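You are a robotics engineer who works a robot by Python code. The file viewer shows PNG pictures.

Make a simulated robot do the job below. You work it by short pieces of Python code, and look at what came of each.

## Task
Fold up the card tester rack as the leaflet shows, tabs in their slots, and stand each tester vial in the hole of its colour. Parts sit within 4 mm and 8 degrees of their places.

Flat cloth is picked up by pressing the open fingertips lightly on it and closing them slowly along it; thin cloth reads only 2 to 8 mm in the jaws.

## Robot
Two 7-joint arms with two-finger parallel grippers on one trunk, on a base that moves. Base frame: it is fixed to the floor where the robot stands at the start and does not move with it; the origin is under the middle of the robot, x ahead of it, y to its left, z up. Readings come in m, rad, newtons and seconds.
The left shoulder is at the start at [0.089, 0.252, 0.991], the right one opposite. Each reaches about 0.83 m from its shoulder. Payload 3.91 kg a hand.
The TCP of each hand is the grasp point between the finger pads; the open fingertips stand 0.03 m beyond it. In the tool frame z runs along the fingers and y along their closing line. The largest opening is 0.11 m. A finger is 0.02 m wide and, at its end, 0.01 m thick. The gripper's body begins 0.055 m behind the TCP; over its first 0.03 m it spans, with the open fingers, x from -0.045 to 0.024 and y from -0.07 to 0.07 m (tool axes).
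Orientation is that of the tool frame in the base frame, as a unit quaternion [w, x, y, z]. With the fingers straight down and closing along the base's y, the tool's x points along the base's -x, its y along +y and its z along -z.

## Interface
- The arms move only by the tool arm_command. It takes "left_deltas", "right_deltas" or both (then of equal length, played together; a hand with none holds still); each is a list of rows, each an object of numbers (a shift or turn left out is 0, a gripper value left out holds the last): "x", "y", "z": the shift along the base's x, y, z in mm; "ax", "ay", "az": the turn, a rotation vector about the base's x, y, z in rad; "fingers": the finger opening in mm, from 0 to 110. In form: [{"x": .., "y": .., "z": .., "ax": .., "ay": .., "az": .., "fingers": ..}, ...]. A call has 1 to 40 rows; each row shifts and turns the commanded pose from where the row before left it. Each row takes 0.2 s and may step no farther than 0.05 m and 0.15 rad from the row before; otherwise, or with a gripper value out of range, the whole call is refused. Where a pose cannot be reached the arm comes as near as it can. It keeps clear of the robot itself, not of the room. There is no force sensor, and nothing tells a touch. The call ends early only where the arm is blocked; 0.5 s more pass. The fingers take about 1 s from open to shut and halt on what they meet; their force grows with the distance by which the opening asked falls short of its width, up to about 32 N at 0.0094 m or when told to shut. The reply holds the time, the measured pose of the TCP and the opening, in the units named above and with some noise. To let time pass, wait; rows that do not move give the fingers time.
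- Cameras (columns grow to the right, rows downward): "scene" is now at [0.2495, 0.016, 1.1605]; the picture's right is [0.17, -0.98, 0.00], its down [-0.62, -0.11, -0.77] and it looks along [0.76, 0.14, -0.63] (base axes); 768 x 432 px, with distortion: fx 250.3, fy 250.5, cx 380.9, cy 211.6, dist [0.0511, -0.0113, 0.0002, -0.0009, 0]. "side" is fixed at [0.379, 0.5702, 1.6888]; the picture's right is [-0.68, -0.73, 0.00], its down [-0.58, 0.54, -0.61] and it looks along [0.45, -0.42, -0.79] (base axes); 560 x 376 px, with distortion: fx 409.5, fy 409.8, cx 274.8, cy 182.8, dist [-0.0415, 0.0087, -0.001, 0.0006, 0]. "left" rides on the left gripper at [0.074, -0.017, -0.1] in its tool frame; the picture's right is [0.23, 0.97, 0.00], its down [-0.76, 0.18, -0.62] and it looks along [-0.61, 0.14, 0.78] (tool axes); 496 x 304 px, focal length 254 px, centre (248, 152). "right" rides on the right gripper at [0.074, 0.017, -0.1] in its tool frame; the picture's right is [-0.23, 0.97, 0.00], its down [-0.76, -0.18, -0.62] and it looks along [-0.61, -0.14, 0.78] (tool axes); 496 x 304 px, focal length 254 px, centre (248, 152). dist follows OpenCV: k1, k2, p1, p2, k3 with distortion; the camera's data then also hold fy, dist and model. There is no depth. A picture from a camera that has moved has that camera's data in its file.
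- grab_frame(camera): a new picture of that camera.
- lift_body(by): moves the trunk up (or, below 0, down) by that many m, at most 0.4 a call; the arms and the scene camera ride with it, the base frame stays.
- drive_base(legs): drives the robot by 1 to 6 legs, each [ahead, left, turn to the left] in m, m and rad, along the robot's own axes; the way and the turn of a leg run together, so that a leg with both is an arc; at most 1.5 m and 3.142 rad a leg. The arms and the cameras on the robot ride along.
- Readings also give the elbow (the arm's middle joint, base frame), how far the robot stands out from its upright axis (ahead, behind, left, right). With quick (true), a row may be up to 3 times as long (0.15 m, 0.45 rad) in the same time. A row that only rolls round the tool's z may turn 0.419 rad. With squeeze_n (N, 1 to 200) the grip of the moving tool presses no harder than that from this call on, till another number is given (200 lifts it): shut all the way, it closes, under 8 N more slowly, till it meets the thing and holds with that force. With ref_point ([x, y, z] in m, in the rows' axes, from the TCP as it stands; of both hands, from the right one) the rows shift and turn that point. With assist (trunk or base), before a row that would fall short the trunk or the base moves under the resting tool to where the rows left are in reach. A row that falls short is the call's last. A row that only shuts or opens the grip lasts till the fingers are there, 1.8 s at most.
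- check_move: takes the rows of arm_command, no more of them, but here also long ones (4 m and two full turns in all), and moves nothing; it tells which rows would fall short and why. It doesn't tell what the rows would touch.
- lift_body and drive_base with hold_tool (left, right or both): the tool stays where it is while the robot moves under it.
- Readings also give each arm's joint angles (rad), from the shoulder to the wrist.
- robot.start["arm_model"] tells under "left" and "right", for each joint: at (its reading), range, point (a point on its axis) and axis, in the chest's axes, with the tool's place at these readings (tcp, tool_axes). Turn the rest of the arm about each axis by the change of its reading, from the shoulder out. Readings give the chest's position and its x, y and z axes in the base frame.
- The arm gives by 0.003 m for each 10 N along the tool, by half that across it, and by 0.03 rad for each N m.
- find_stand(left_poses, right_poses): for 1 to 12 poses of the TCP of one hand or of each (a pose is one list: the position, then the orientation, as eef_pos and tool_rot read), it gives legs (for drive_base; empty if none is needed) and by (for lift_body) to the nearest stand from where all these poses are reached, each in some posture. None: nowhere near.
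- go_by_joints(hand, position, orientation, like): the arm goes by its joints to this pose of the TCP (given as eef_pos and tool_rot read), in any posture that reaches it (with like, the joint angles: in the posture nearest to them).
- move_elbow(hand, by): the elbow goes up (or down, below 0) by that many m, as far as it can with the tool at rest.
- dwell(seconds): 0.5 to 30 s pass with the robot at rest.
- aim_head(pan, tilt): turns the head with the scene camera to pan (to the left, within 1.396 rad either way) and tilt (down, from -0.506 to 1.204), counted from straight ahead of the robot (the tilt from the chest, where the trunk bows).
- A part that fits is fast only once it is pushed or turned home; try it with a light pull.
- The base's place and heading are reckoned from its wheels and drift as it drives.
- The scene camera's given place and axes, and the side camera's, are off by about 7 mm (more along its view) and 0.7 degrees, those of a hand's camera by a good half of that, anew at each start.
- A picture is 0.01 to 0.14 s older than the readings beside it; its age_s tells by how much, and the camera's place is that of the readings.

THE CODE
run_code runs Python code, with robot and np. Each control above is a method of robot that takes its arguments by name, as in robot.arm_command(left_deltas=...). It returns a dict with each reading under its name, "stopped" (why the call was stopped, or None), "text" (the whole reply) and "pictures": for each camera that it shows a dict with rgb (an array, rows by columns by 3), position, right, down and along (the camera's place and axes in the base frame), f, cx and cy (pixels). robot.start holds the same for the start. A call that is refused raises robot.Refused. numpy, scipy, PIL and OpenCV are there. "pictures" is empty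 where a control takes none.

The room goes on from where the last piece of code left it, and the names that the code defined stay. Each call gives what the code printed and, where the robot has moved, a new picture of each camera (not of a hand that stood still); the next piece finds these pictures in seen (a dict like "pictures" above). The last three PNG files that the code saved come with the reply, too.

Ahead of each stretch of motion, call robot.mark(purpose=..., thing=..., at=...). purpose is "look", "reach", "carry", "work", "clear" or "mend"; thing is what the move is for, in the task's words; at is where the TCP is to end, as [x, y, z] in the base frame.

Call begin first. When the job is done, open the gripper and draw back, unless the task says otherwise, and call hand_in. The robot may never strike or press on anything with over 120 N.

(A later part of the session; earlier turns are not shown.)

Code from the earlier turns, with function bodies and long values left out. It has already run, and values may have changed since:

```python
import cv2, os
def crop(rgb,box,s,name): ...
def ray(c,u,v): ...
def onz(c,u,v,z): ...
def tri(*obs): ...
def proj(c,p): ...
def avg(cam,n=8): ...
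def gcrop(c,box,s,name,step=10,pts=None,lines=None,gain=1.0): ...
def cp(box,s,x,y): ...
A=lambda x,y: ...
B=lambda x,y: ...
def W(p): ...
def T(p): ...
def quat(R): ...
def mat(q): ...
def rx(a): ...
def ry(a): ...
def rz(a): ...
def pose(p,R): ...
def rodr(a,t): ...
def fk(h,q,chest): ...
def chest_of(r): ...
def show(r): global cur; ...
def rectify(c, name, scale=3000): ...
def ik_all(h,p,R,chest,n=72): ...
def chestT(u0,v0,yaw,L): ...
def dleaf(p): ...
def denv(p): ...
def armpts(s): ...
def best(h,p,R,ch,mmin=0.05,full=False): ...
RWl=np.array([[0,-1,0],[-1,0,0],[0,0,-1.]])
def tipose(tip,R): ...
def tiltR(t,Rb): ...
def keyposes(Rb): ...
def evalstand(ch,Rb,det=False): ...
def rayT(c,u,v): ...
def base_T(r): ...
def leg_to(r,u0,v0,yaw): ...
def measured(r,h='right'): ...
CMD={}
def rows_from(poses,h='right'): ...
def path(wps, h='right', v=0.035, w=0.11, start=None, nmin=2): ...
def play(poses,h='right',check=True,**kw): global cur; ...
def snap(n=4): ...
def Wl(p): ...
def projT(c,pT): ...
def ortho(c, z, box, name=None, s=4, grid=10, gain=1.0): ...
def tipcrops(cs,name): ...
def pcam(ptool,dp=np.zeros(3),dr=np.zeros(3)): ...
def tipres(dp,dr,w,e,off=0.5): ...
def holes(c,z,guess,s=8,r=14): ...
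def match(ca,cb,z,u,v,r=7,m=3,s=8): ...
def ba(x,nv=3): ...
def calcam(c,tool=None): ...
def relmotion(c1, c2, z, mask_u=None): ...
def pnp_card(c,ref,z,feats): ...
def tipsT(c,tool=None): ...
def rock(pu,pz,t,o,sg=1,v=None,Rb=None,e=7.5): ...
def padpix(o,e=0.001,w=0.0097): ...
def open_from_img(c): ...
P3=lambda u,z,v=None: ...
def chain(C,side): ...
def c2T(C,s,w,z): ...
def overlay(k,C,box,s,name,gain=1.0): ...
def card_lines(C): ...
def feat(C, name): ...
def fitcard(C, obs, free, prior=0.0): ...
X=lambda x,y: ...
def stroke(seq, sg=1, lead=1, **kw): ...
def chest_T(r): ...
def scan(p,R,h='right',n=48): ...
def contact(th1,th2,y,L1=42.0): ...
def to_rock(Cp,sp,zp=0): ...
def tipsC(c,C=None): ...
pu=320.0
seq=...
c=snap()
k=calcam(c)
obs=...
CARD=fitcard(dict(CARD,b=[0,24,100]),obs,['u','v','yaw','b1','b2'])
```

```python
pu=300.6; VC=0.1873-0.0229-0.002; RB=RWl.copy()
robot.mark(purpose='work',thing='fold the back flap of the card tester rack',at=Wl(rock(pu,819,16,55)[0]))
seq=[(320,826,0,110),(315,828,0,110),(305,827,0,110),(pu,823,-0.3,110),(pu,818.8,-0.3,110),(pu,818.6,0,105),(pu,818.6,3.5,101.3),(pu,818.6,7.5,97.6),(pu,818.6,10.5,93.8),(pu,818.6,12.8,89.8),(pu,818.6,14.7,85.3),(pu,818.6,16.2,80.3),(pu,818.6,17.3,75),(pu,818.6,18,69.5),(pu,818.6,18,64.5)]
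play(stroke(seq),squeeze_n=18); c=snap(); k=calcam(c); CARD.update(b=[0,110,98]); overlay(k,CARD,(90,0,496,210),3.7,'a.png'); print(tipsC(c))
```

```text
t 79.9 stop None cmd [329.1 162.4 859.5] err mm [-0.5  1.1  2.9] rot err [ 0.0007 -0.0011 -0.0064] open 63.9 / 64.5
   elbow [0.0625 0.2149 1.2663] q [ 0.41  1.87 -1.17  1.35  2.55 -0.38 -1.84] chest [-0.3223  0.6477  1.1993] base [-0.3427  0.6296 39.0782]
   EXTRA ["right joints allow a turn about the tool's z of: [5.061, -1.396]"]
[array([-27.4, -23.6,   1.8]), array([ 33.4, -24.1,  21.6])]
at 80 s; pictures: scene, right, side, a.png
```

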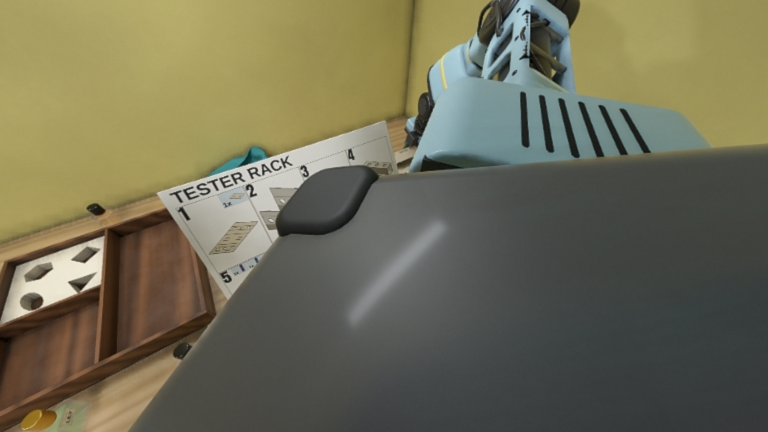

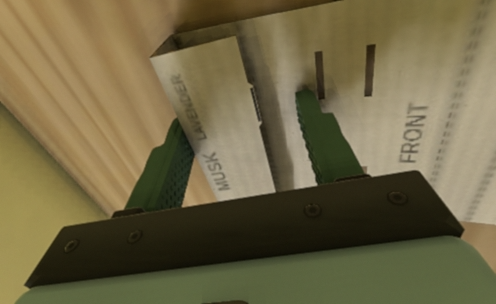

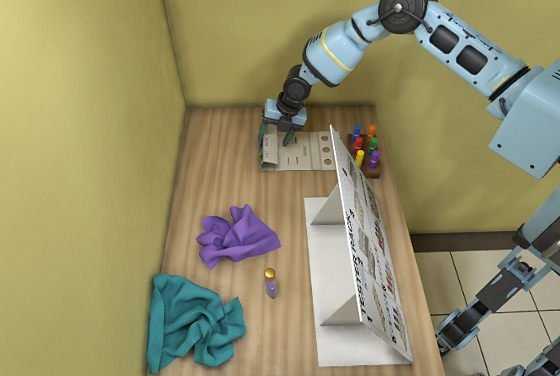

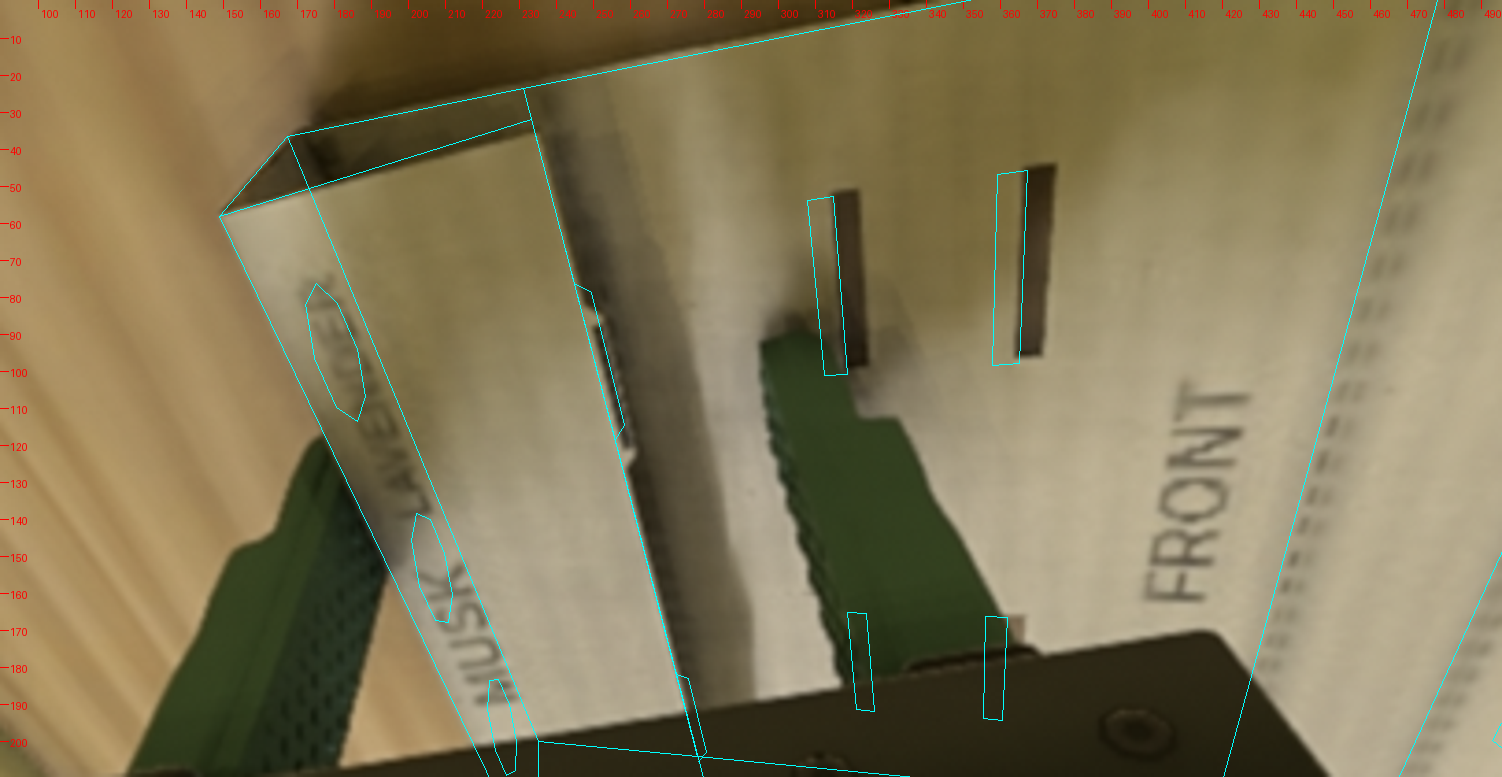

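```python
seq=[(pu,818.6,18,61),(pu,818.6,17.4,57),(pu,818.4,15.8,52.3),(pu,818.4,15.7,52.3),(pu,818.3,15.7,52.3)]
play(stroke(seq),squeeze_n=25); c1=snap(); k1=calcam(c1); CARD.update(u=331.6,b=[0,138,80]); overlay(k1,CARD,(90,0,496,210),3.7,'a.png'); print(tipsC(c1))
seq=[(pu,819,17,60),(pu,819.2,17,70),(pu,819.4,15,81),(pu,819.6,12,92),(pu,820.2,9,99)]
play(stroke(seq),squeeze_n=200); c=snap(); k=calcam(c); CARD.update(b=[0,73,96]); overlay(k,CARD,(90,0,496,210),3.7,'b.png'); print(tipsC(c))
```

```text
t 81.1 stop None cmd [324.9 162.4 856.3] err mm [-0.5  0.9  3.9] rot err [-0.005  -0.0023 -0.0089] open 52.0 / 52.3
   elbow [0.067  0.2174 1.2661] q [ 0.37  1.87 -1.14  1.34  2.52 -0.42 -1.8 ] chest [-0.3224  0.6477  1.1993] base [-0.3426  0.6295 39.0782]
   EXTRA ["right joints allow a turn about the tool's z of: [5.061, -1.396]"]
[array([-24.1, -24. ,   2. ]), array([ 25.9, -24.5,  16.2])]
t 82.5 stop None cmd [352.2 162.4 858.8] err mm [-1.8  2.2  2. ] rot err [-0.0034  0.0062 -0.0016] open 98.5 / 99
   elbow [0.0804 0.2198 1.2311] q [ 0.28  1.76 -0.88  1.11  2.34 -0.72 -1.73] chest [-0.323   0.6478  1.1989] base [-0.3426  0.6295 39.0782]
   EXTRA ["right joints allow a turn about the tool's z of: [4.887, -1.222]"]
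[array([-25.5, -22.7,   1.5]), array([ 71.9, -23.1,  16.3])]
at 83 s; pictures: scene, right, side, a.png, b.png
```

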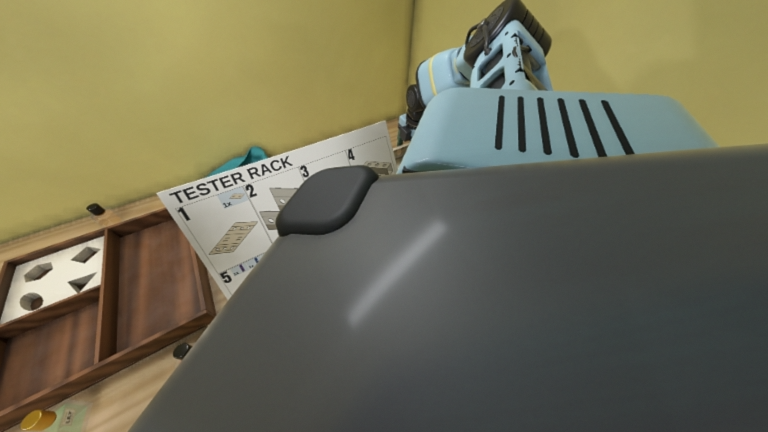

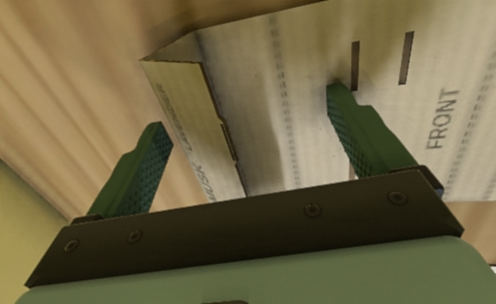

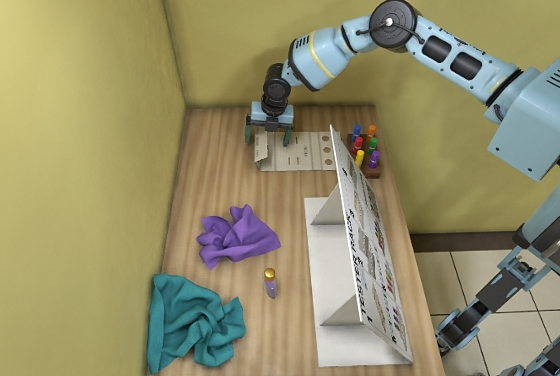

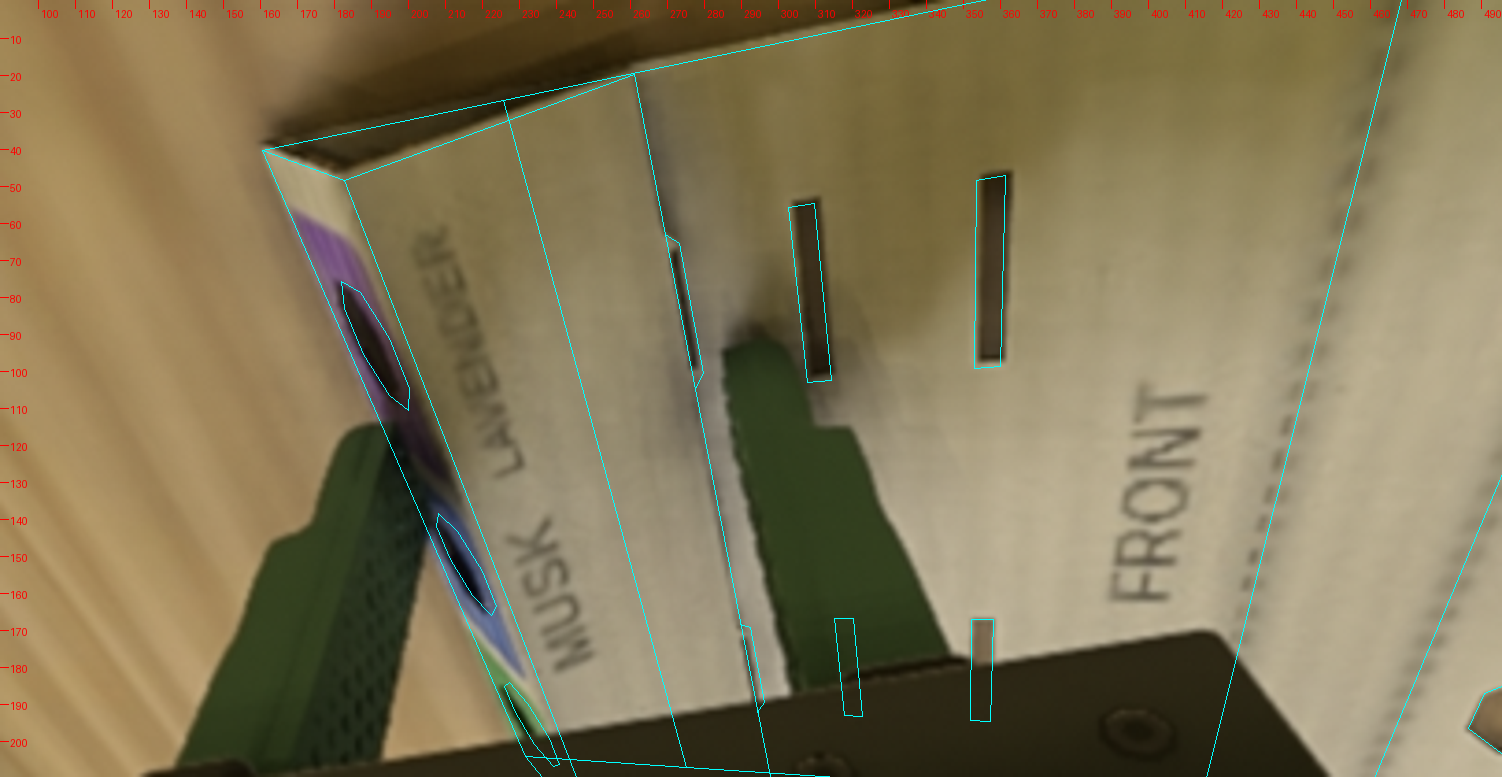

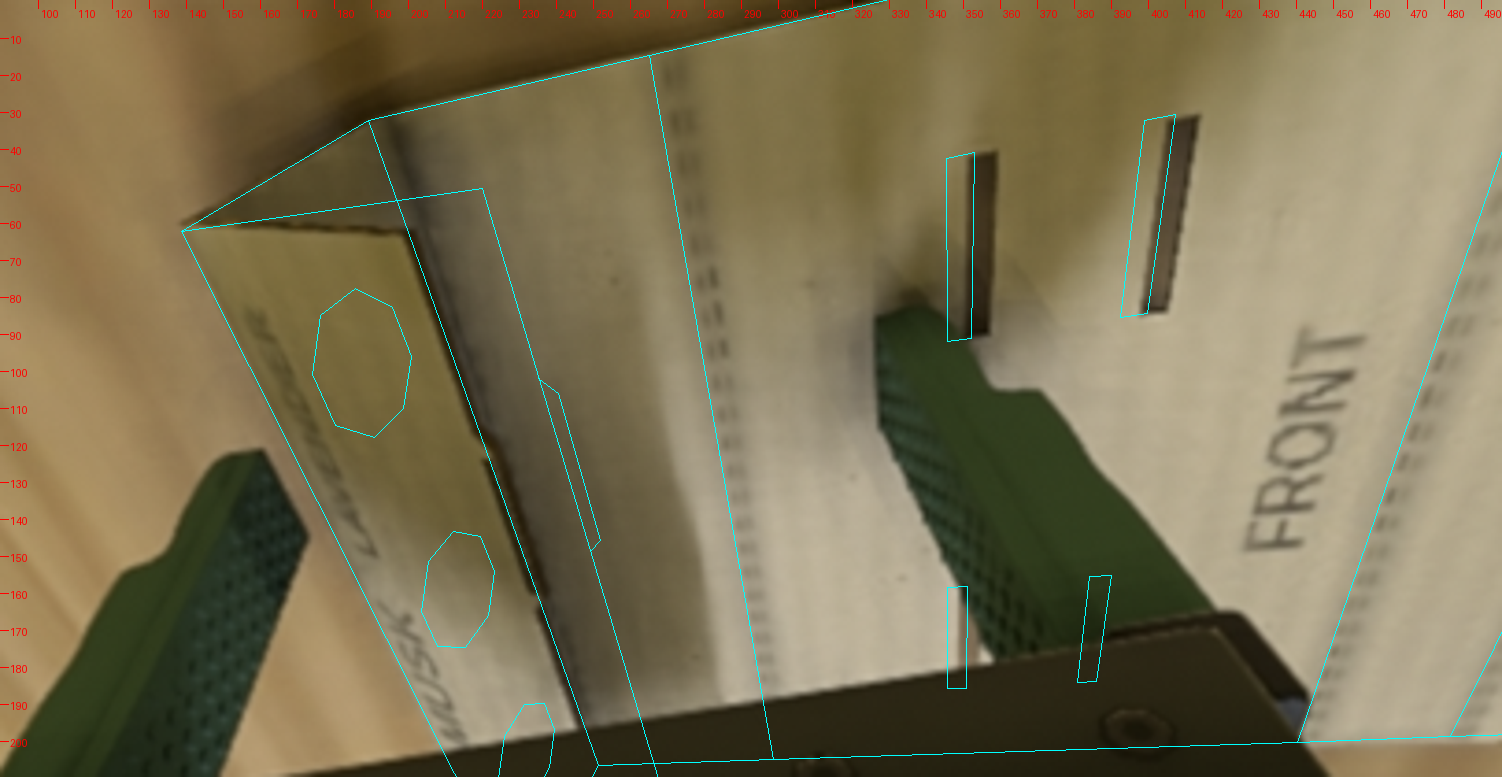

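```python
obs=[(k,('b','slot',-53.7),X(984,153)),(k,('b','slot',-25.7),X(977,336)),(k,('f','slot',-53.7),X(1185,117)),(k,('f','slot',-25.7),X(1154,313)),
(k,('b',2,-74.7),X(186,222)),(k,('b',3,-74.7),X(410,231)),(k,('b',1,-74.7),X(388,114)),(k,('b','tab',-49.7),X(494,457)),(k,('b','tab',-29.7),X(541,592))]
CARD=fitcard(CARD,obs,['u','v','yaw','b1','b2']); print(chain(CARD,'b')[0],tipsC(c)); overlay(k,CARD,(90,0,496,210),3.7,'a.png')
```

```text
fit {'u': np.float64(329.1), 'v': np.float64(187.1), 'yaw': np.float64(-0.4), 'b1': np.float64(68.4), 'b2': np.float64(82.4)} res [-0.  -0.3  0.3  0.5 -0.  -0.4  0.1  0.3 -0.7 -0.   0.4  0.6 -0.3 -0.6  0.1 -0.1 -0.1  0.2]
[[ 0.      0.    ]
 [42.      0.    ]
 [56.5137 36.737 ]
 [20.5178 56.7804]] [array([-22.8, -22.7,   1.5]), array([ 74.6, -22.2,  16.3])]
at 83 s; pictures: a.png
```

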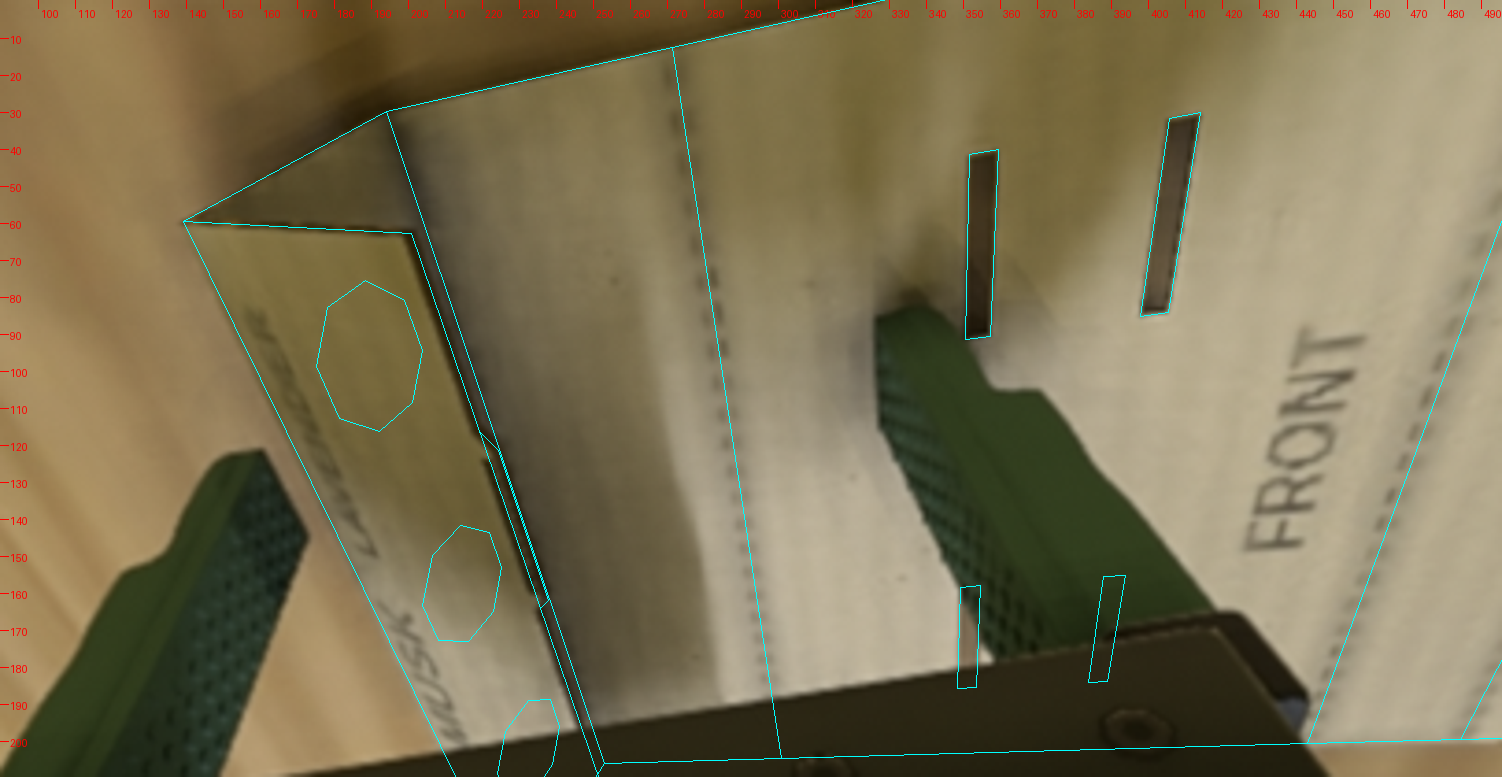

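```python
robot.mark(purpose='reach',thing='back flap of the card tester rack',at=Wl(rock(287.5,819,-0.5,110)[0]))
seq=[(303,819.3,8,99),(310,819.3,7,99),(316,819.3,6,99),(316,820,5.5,99),(315,827,5,99),(307,829,3,110),(295,829,1,110),(288,826,0,110),(287.5,822,-0.4,110),(287.5,818.8,-0.4,110)]
play(stroke(seq),squeeze_n=200)
r=robot.move_elbow(hand='right',by=-0.05); cur=r; show(r); print(measured(r)[0]-CMD['right'][0])
c=snap(); k=calcam(c); CARD.update(u=344); overlay(k,CARD,(90,0,496,210),3.7,'a.png'); print(tipsC(c))
```

```text
t 84.8 stop None cmd [350.2 162.4 848.4] err mm [1.2 1.2 3.7] rot err [-0.0072  0.001  -0.0011] open 109.4 / 110
   elbow [0.082  0.2219 1.1767] q [ 0.3   1.58 -0.6   0.9   2.02 -1.08 -1.67] chest [-0.3231  0.6477  1.2004] base [-0.3426  0.6295 39.0782]
   EXTRA ["right joints allow a turn about the tool's z of: [4.538, -1.222]"]
t 85.3 stopped None
left T [-0.0849  0.975   1.2836] open 0.1099 elbowT [-0.3175  1.1198  1.3314] q [ 2.36  0.42 -1.26  1.6  -1.13  2.01 -1.8 ]
right T [0.3514 0.1636 0.8519] open 0.1094 elbowT [0.0812 0.2232 1.1749] q [ 0.3   1.58 -0.6   0.9   2.01 -1.08 -1.67]
[0.0012 0.0012 0.0035]
[array([-47.4, -23.9,   0.1]), array([ 62. , -23.4,  -0.7])]
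at 85 s; pictures: scene, right, side, a.png
```

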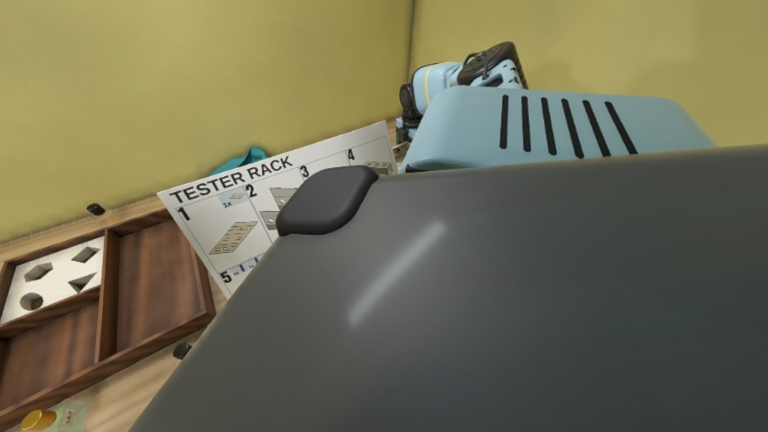

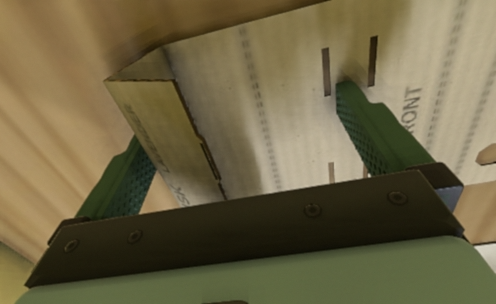

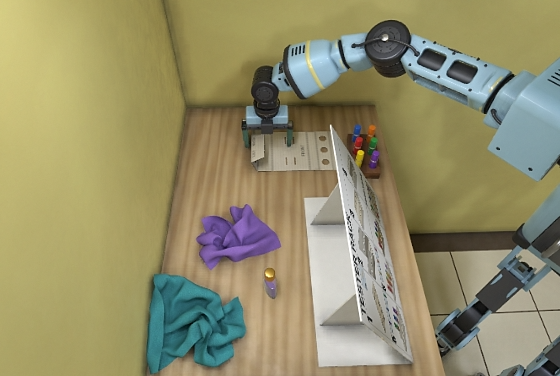

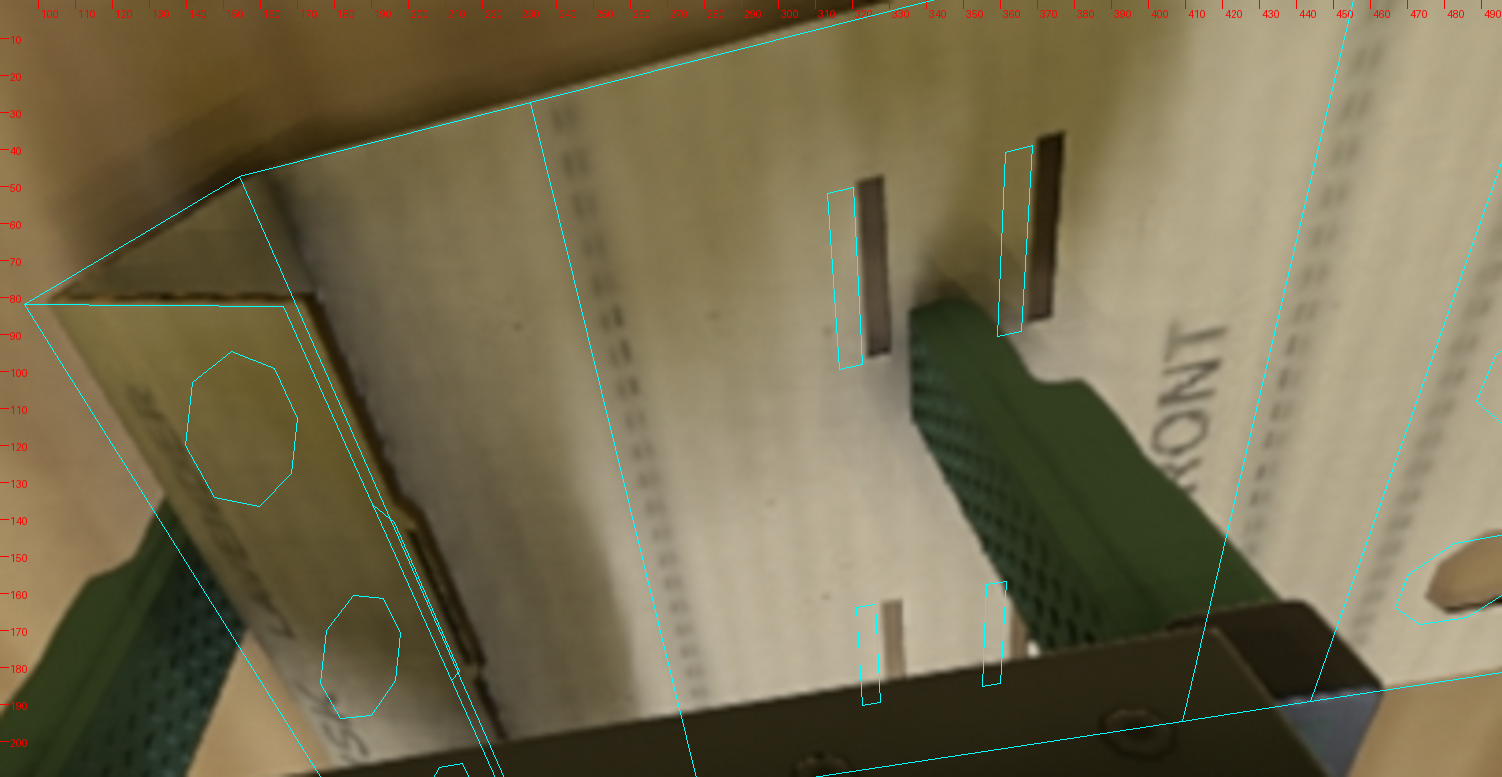

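```python
pu=281.3
seq=[(287.5,825,0,110),(pu+1,826,0,110),(pu,822,-0.4,110),(pu,819.5,-0.5,110),(pu,819.5,-0.5,104),(pu,819.5,-0.5,98.5),(pu,819.3,-0.5,93.5),(pu,818.2,-0.3,93.5)]
robot.mark(purpose='work',thing='fold up the back wall of the card tester rack',at=Wl(rock(pu,819,28,58)[0]))
play(stroke(seq),squeeze_n=200); c=snap(); k=calcam(c); CARD.update(u=339.6,b=[0,90,82]); overlay(k,CARD,(90,0,496,210),3.7,'a.png'); print(tipsC(c))
```

```text
t 87.2 stop None cmd [335.7 162.4 847.9] err mm [-0.4  1.9  3.4] rot err [-0.0061  0.0053 -0.0011] open 93.9 / 93.5
   elbow [0.0809 0.2197 1.2034] q [ 0.24  1.67 -0.72  1.    2.19 -0.97 -1.69] chest [-0.3231  0.6477  1.2004] base [-0.3426  0.6295 39.0782]
   EXTRA ["right joints allow a turn about the tool's z of: [4.887, -1.222]"]
[array([-51.5, -23.2,  -0.4]), array([ 42.4, -22.7,  -1.4])]
at 87 s; pictures: scene, right, side, a.png
```

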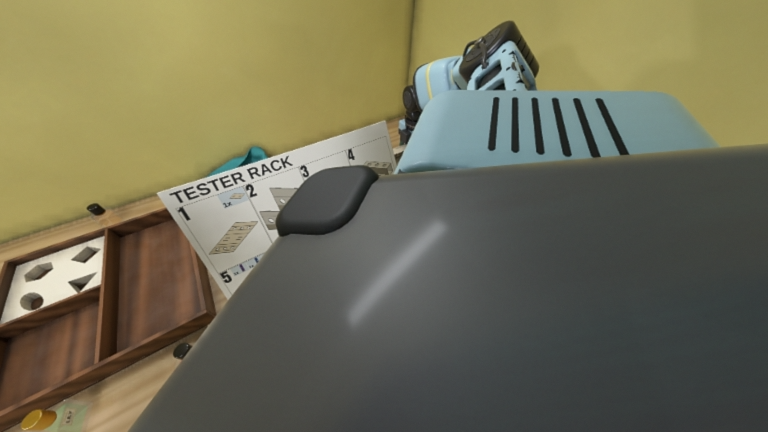

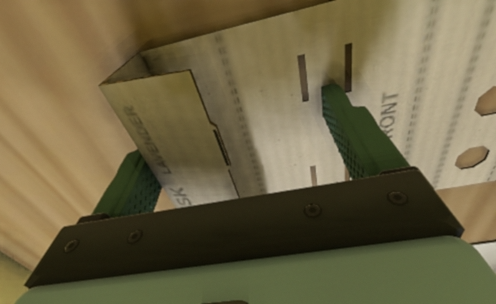

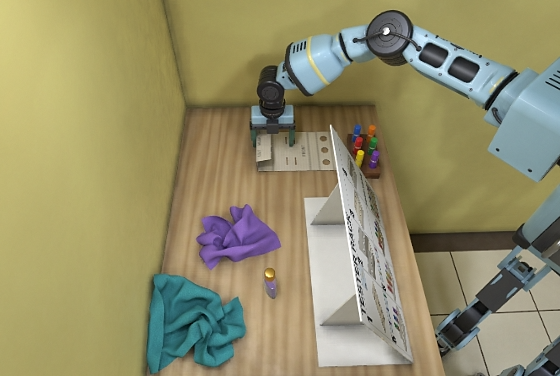

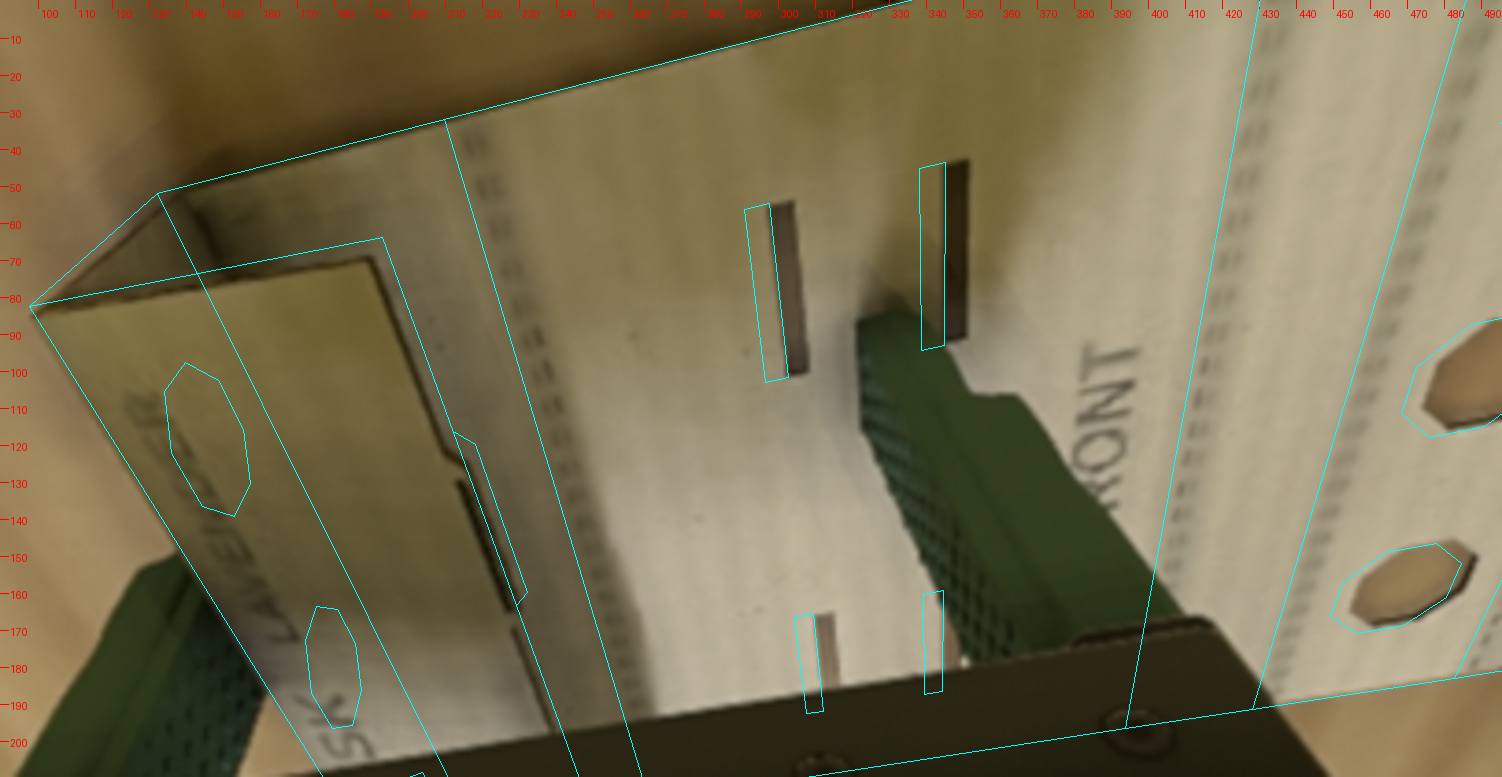

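```python
obs=[(k,('b','slot',-53.7),X(781,203)),(k,('b','slot',-25.7),X(798,375)),(k,('f','slot',-53.7),X(957,161)),(k,('f','slot',-25.7),X(956,340)),(k,('b','slot',25.7),X(825,615)),(k,('f','hole',45.8),X(1413,584)),
(k,('b',2,-74.7),X(38,312)),(k,('b',3,-74.7),X(376,259)),(k,('b',1,-74.7),X(183,189)),(k,('b','tab',-49.7),X(466,480)),(k,('b','tab',-29.7),X(516,611))]
CARD=fitcard(CARD,obs,['u','v','yaw','b0','b1','b2']); print(chain(CARD,'b')[0],tipsC(c))
```

```text
fit {'u': np.float64(336.0), 'v': np.float64(187.5), 'yaw': np.float64(-0.1), 'b0': np.float64(0.2), 'b1': np.float64(86.0), 'b2': np.float64(79.7)} res [ 0.  -0.1  0.3  0.5  0.1 -0.1 -0.1  1.  -0.4 -0.6  1.   0.5  0.  -0.6 -0.4 -0.2 -0.5  0.7  0.1 -0.6  0.1  0.5]
[[ 0.      0.    ]
 [41.9998  0.1139]
 [44.6546 39.5246]
 [ 4.7129 49.6294]] [array([-48. , -23.4,  -0.4]), array([ 45.9, -23.3,  -1.4])]
at 87 s; pictures: none, as the robot has not moved
```

```python
oo=[90.3,86.8,83.3,79.8,76.3,72.8,69.3,65.8,62.3,58.8]
tt=[-0.3,0.8,6.5,11.8,15.8,19,21.7,24,25.8,27.2]
seq=[(pu+0.5*i,817.6,t,o) for i,(t,o) in enumerate(zip(tt,oo))]
play(stroke(seq),squeeze_n=14); c=snap(); k=calcam(c); CARD.update(u=332,b=[80,68,82]); overlay(k,CARD,(90,0,496,210),3.7,'a.png'); print(tipsC(c)); gcrop(avg('side',4),(230,90,390,190),8,'b.png')
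```

```text
t 89.5 stop None cmd [304.9 162.4 861.2] err mm [-0.1  2.1  4. ] rot err [-0.0019  0.0022 -0.0029] open 58.6 / 58.8
   elbow [0.0355 0.1977 1.2825] q [ 0.67  1.93 -1.45  1.55  2.52 -0.11 -1.87] chest [-0.3228  0.6473  1.2007] base [-0.3427  0.6296 39.0782]
   EXTRA ["right joints allow a turn about the tool's z of: [5.061, -1.745]"]
[array([-39.5, -23.2,   3. ]), array([ 12.7, -23.1,  29.6])]
at 90 s; pictures: scene, right, side, a.png, b.png
```

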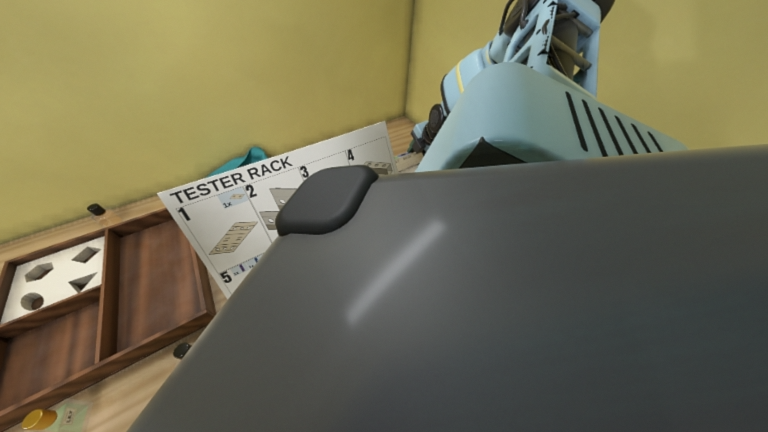

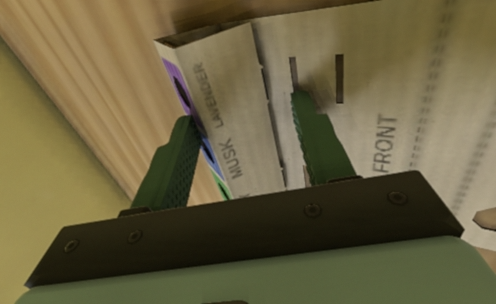

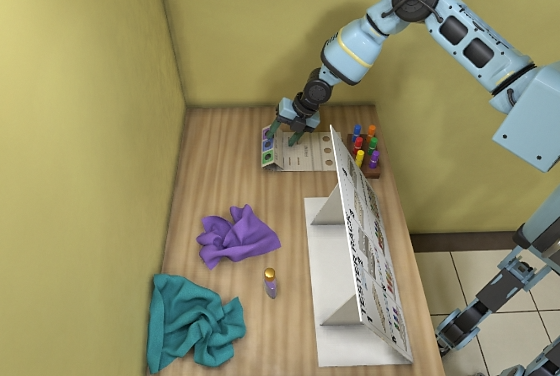

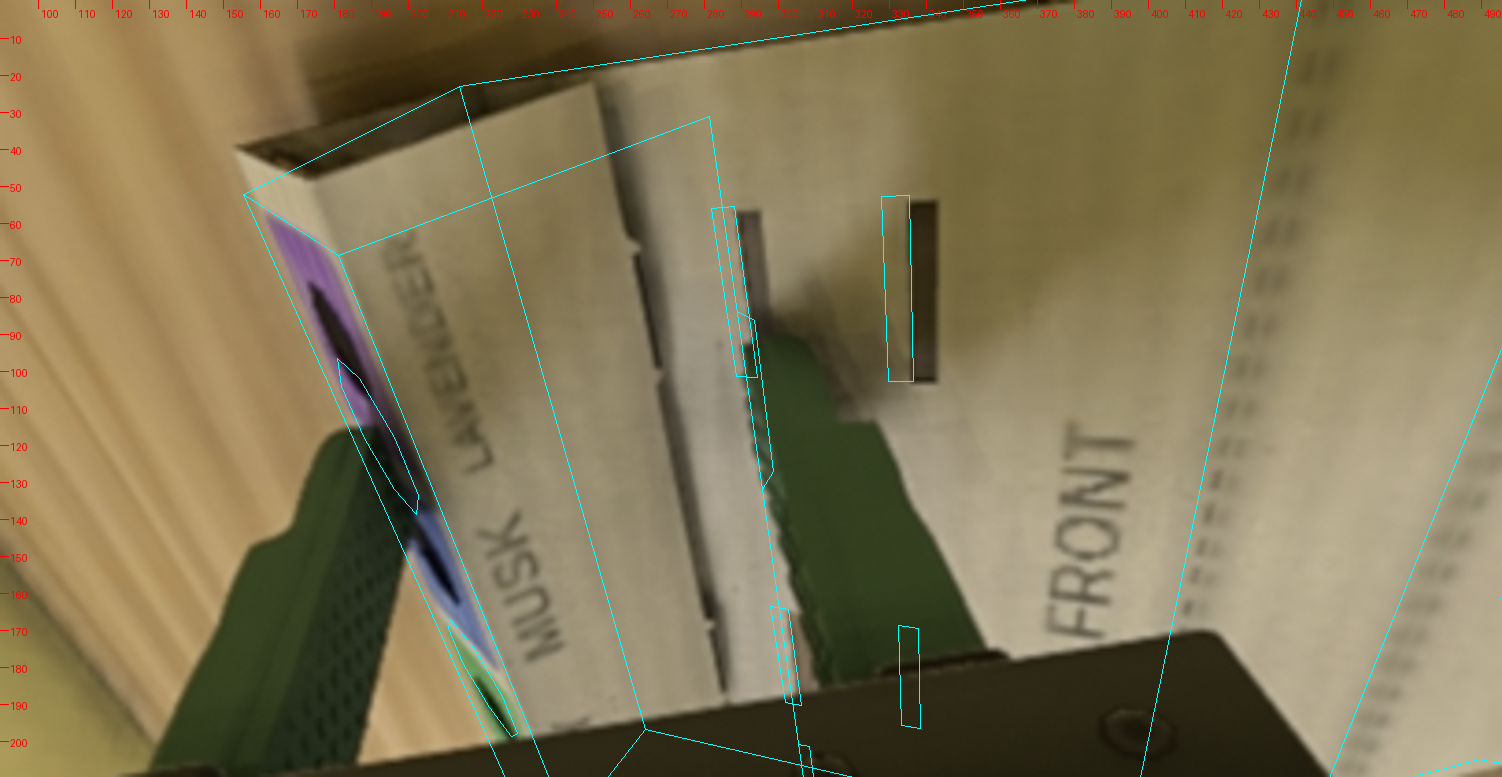

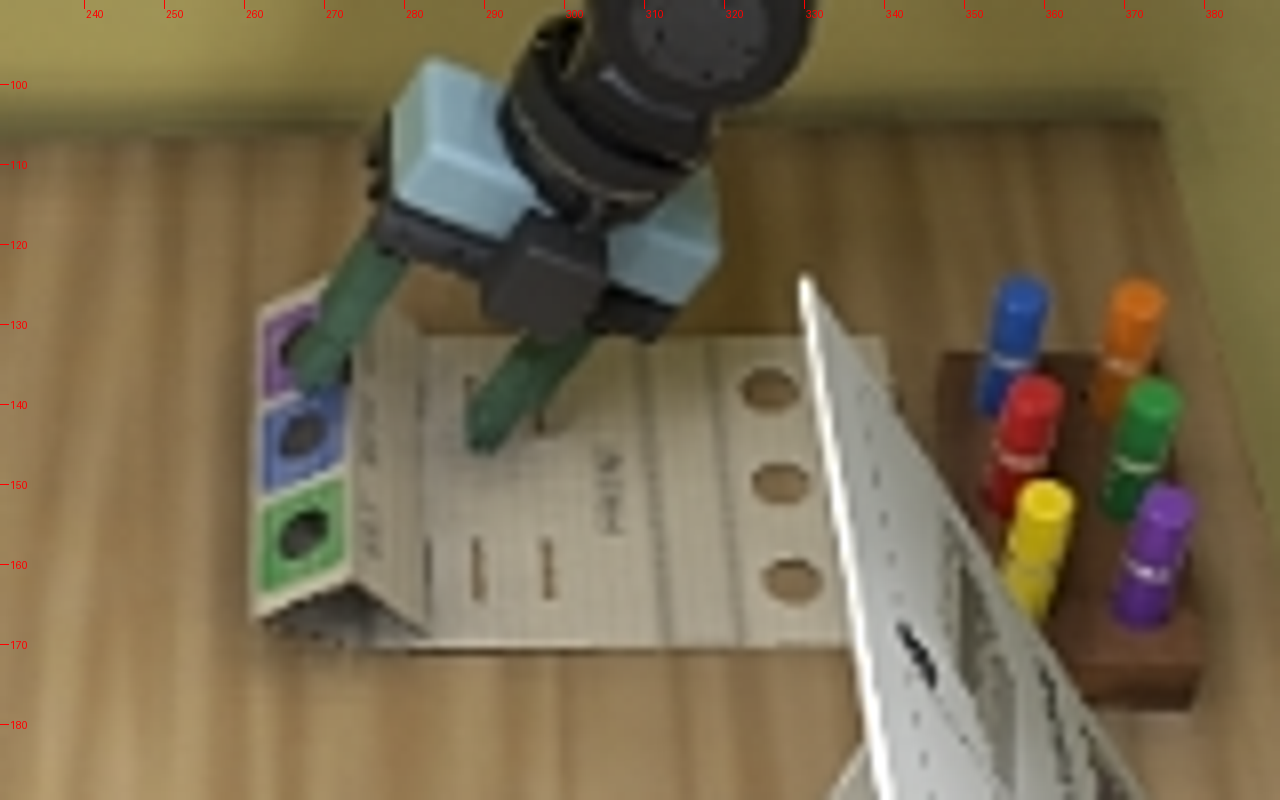

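```python
obs=[(k,('b','slot',-53.7),X(747,212)),(k,('f','slot',-53.7),X(923,202)),(k,('f','slot',-25.7),X(925,382)),
(k,('b',2,-74.7),X(318,176)),(k,('b',3,-74.7),X(594,82)),(k,('b',1,-74.7),X(240,147)),(k,('b','tab',-49.7),X(636,255)),(k,('b','tab',-29.7),X(658,368)),(k,('b','tab',29.7),X(711,630))]
CARD=fitcard(dict(CARD,u=329,b=[22,120,80]),obs,['u','v','yaw','b0','b1','b2']); print(chain(CARD,'b')[0],tipsC(c)); overlay(k,CARD,(90,0,496,210),3.7,'a.png')
```

```text
fit {'u': np.float64(328.4), 'v': np.float64(188.6), 'yaw': np.float64(-0.1), 'b0': np.float64(18.4), 'b1': np.float64(130.1), 'b2': np.float64(79.1)} res [-0.   0.3  0.1  0.1  0.1  1.7 -2.1  0.8  0.3 -0.5 -0.2 -0.   0.4 -0.7  0.8 -0.   0.7 -1.3]
[[  0.       0.    ]
 [ 39.8574  13.2434]
 [  6.1679  33.8656]
 [-21.6139   3.4417]] [array([-36. , -24.2,   3. ]), array([ 16.2, -24.3,  29.6])]
at 90 s; pictures: a.png
```

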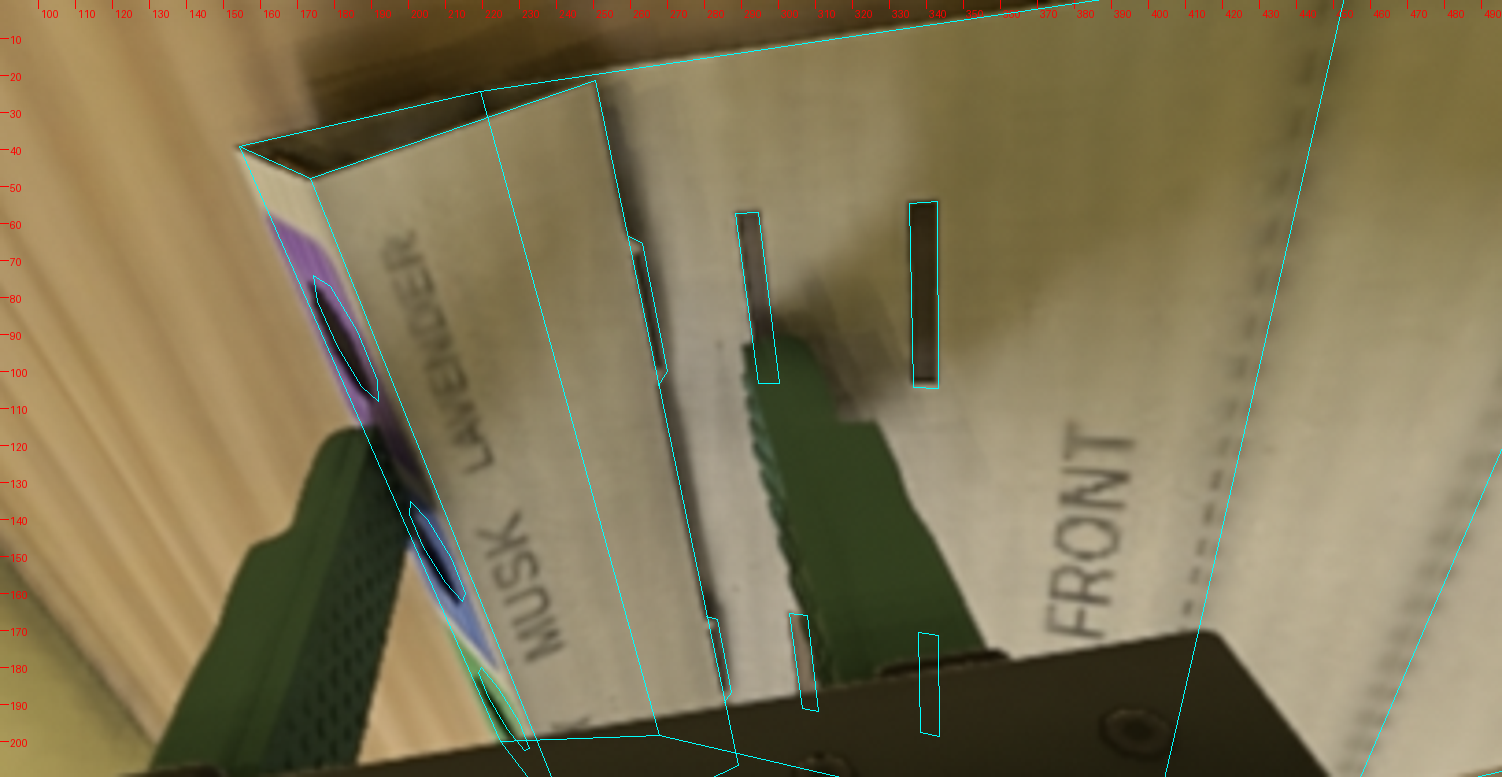

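```python
r=robot.dwell(seconds=2.0); cur=r; c2=snap(); k2=calcam(c2); overlay(k2,CARD,(90,0,496,210),3.7,'a.png')
g1=cv2.cvtColor(c['rgb'],cv2.COLOR_RGB2GRAY);g2=cv2.cvtColor(c2['rgb'],cv2.COLOR_RGB2GRAY)
p1=np.array([X(*q) for q in[(240,147),(318,176),(594,82),(636,255),(520,600),(747,212),(923,202),(1100,500)]],np.float32)[:,None]
p2,st_,_=cv2.calcOpticalFlowPyrLK(g1,g2,p1,None,winSize=(15,15),maxLevel=2); print((p2-p1)[:,0], cur['right_opening'])
```

```text
[[ 0.0025 -0.0053]
 [-0.2024  0.0246]
 [-0.1105  0.0114]
 [-0.0203  0.1187]
 [-0.1751  0.0729]
 [ 0.0387  0.0454]
 [ 0.0098  0.0191]
 [ 0.0085  0.037 ]] 0.0586
at 92 s; pictures: scene, side, a.png
```

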